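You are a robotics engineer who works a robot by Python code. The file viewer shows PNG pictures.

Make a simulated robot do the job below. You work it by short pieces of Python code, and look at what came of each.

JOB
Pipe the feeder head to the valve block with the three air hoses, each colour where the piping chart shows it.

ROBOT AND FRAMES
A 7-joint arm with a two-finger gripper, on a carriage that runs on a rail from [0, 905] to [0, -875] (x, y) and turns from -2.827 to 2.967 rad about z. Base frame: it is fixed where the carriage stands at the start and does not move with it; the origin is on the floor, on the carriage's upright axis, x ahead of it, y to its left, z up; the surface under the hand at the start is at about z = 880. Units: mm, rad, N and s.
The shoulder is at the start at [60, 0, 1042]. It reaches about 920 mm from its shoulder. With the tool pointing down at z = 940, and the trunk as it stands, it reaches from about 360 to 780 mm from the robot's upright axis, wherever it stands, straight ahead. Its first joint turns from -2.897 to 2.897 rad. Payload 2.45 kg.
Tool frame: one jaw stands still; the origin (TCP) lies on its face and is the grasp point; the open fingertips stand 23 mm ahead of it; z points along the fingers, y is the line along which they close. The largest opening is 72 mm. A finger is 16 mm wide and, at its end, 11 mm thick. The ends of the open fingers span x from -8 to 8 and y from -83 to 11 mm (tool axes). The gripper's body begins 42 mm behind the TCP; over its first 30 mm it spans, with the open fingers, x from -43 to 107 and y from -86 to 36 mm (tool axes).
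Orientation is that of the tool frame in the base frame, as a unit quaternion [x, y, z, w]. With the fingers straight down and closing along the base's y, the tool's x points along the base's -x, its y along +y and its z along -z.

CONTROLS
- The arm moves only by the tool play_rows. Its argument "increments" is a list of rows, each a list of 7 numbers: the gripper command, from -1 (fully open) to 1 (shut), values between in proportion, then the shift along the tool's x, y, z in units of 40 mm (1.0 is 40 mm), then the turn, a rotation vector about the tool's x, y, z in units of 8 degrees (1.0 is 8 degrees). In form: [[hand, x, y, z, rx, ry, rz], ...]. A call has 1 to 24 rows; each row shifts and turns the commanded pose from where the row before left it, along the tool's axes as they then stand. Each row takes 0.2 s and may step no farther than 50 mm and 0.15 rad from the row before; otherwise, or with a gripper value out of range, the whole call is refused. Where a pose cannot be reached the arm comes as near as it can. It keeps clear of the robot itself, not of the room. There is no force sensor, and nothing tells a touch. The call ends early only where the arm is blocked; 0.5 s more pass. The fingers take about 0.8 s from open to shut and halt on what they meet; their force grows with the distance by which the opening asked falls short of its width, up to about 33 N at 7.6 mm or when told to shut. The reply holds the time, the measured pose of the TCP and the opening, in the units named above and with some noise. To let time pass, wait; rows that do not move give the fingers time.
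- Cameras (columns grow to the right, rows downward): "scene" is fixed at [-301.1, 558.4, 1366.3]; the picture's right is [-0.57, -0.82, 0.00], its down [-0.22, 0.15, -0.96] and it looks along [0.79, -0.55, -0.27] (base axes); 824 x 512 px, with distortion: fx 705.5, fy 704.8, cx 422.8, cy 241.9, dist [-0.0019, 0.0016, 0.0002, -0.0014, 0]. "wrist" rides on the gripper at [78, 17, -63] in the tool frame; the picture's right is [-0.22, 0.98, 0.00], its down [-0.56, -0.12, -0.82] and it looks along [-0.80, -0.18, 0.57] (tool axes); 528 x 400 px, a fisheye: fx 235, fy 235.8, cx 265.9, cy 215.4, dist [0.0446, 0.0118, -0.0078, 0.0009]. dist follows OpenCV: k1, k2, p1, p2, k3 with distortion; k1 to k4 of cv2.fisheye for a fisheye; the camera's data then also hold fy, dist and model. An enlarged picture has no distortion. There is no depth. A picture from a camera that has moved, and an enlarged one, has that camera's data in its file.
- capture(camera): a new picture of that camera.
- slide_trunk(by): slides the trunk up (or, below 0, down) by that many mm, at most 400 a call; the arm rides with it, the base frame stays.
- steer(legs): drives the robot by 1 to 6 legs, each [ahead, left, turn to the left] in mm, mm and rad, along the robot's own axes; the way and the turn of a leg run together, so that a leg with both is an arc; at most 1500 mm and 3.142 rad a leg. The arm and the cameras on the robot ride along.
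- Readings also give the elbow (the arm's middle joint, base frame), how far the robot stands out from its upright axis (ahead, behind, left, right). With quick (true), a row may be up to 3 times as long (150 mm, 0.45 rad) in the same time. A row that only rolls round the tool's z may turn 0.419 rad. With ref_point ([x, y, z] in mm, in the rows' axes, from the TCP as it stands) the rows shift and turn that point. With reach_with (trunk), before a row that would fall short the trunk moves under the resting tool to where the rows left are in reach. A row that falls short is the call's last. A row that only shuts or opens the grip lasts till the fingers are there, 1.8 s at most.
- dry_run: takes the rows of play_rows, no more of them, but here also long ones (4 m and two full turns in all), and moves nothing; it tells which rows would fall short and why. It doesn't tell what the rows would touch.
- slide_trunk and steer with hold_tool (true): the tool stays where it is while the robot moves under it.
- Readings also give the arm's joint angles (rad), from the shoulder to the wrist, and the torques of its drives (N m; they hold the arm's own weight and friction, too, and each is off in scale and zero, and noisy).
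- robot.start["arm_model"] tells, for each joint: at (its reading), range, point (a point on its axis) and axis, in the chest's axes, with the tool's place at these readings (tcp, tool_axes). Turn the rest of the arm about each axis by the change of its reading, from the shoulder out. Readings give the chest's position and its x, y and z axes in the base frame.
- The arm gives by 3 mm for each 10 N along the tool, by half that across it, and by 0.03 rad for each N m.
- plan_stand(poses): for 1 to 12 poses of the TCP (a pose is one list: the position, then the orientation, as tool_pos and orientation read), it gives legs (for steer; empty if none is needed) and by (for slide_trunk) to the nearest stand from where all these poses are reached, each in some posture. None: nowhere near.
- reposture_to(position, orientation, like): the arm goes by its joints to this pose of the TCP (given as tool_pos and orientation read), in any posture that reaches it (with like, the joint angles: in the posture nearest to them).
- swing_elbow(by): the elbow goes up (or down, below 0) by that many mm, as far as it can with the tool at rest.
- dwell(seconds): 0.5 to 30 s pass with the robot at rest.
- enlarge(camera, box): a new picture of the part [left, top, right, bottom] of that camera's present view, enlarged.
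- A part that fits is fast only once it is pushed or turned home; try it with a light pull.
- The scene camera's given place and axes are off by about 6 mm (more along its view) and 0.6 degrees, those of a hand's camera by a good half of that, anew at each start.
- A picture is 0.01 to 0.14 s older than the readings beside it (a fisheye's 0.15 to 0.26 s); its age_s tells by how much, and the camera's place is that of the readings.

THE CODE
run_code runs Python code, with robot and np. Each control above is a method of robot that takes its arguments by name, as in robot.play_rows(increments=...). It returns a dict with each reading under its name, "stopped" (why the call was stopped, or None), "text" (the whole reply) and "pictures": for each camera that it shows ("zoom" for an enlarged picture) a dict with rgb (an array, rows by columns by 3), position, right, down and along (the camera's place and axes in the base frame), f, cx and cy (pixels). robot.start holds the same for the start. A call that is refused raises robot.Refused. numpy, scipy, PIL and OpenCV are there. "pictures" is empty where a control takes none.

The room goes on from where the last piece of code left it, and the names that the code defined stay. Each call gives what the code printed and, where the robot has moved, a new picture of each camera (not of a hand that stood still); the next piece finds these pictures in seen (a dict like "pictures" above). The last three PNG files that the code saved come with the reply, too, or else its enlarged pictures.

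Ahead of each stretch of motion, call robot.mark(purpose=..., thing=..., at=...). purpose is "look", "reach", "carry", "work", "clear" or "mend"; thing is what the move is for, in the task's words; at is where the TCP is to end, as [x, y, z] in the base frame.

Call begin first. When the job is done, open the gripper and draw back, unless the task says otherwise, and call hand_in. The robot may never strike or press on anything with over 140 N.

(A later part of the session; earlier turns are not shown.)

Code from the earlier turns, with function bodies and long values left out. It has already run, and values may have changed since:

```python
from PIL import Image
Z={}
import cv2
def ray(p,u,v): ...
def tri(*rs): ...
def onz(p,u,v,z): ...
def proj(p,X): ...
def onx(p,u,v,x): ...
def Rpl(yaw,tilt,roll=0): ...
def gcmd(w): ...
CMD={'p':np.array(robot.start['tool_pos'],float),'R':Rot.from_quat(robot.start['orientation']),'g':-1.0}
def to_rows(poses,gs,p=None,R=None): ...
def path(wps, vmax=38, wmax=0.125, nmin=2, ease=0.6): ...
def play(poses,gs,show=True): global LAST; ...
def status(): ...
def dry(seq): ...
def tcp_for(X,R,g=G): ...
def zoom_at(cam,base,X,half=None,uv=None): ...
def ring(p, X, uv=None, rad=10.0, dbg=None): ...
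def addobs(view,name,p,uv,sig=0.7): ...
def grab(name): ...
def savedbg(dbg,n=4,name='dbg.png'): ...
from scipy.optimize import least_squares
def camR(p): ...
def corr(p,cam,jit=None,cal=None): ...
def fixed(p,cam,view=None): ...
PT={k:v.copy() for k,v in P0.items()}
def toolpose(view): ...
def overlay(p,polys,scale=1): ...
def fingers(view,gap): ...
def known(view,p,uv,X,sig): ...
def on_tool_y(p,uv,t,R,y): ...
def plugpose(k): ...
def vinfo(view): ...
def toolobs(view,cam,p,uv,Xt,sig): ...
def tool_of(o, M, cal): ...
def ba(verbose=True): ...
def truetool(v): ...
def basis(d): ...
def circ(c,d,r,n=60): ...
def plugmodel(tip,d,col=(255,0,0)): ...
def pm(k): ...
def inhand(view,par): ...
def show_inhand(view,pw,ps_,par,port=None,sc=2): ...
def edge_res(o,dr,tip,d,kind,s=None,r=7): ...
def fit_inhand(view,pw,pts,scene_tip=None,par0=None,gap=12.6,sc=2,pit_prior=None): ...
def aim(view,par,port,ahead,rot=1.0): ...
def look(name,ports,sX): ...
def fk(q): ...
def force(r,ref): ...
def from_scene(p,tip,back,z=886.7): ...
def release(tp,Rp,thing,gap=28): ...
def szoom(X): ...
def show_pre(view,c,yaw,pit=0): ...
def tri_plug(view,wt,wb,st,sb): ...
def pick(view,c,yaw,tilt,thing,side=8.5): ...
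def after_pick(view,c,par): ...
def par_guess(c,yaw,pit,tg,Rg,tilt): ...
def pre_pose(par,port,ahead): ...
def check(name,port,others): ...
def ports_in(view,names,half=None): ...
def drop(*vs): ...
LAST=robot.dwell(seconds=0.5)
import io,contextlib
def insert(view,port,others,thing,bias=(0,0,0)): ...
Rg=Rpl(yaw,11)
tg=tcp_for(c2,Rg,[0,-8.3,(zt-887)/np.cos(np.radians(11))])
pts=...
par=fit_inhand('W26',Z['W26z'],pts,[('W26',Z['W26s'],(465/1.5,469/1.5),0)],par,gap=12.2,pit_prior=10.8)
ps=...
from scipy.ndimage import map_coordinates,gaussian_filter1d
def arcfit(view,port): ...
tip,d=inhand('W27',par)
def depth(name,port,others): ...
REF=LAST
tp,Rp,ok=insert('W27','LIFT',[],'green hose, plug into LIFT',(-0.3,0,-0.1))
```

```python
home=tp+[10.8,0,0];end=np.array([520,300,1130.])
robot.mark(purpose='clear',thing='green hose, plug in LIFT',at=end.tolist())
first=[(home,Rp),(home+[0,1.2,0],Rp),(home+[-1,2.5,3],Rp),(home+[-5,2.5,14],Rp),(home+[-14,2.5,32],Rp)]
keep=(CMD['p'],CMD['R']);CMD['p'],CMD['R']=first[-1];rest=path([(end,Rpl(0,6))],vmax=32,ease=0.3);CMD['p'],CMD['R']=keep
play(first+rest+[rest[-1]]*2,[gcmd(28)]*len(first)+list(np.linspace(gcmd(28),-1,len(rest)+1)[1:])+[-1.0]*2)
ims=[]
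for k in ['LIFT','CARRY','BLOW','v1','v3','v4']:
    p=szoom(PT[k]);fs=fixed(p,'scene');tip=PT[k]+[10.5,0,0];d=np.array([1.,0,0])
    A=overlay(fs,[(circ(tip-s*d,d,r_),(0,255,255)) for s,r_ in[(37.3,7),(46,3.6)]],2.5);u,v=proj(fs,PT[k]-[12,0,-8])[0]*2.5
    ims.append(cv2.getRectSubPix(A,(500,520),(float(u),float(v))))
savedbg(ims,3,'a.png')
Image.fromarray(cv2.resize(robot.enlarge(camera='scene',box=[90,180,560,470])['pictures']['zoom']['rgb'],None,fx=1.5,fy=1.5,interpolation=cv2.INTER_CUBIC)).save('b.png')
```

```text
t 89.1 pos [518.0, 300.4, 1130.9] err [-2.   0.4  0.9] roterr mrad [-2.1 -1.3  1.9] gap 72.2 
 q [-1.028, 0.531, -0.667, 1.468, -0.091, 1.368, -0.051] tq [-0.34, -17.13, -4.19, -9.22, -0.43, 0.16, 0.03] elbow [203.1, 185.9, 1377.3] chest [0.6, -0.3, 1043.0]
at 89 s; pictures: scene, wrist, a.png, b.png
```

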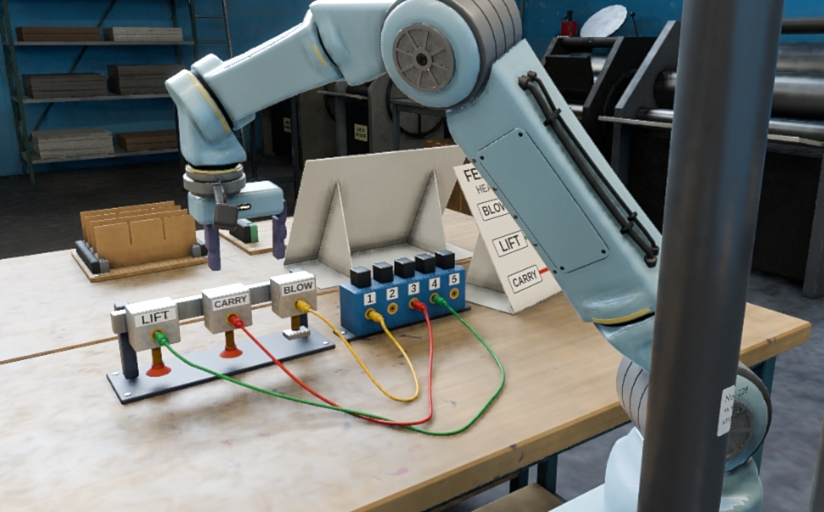

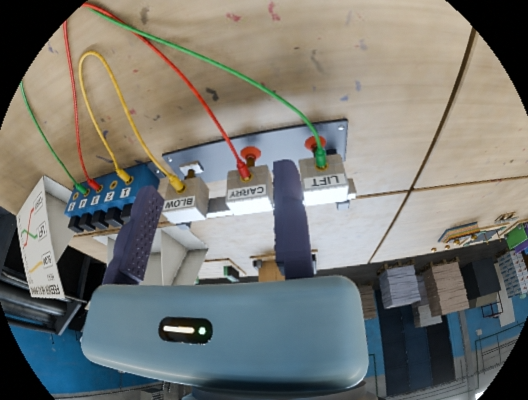

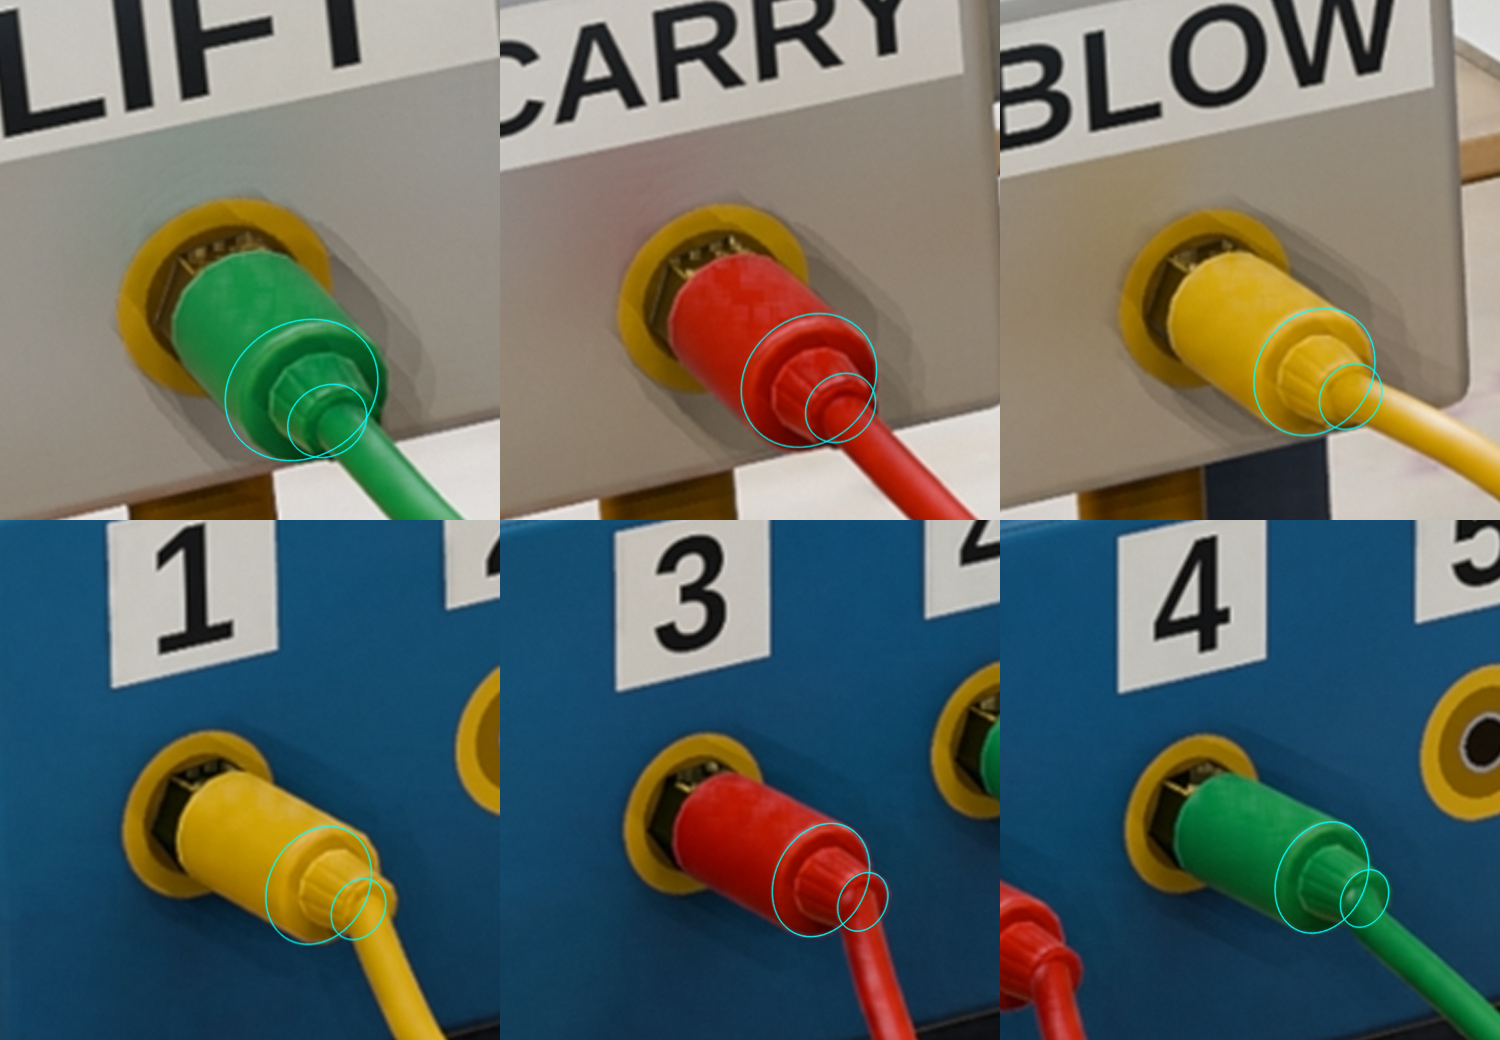

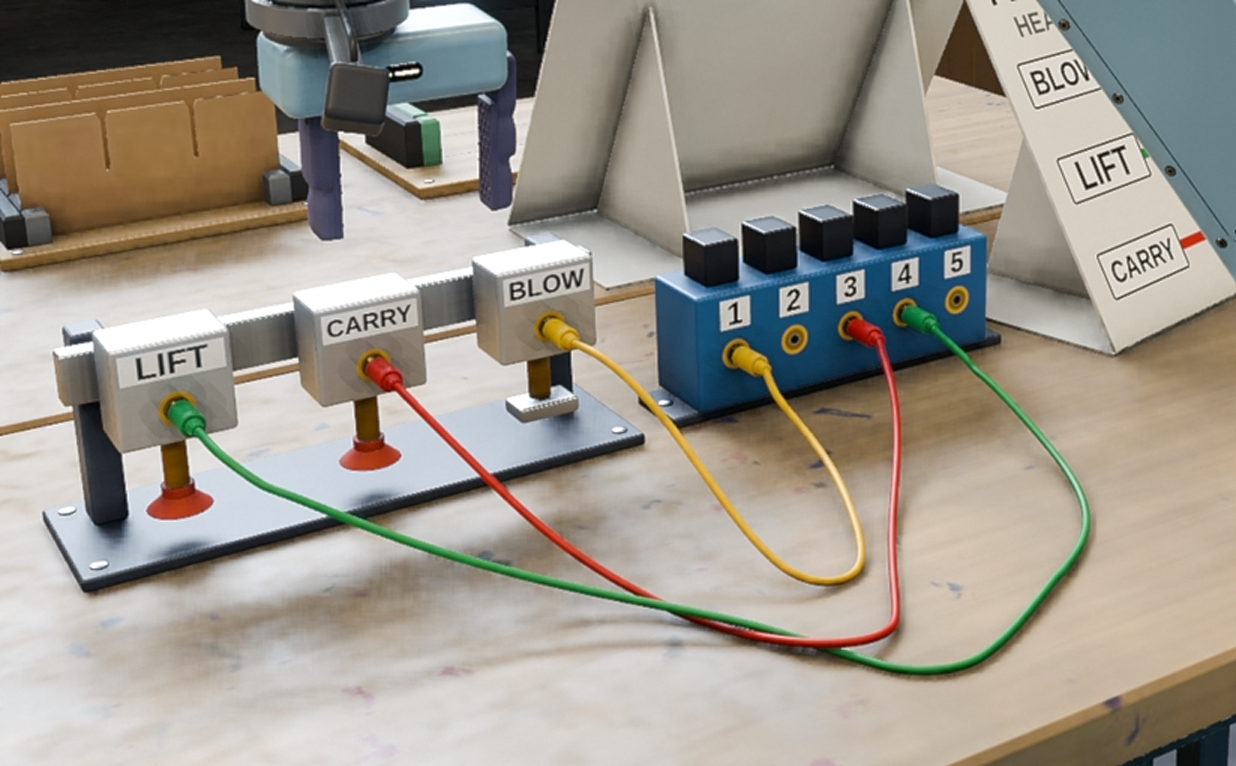

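Request:
hand_in()

```text
Handed in.
```

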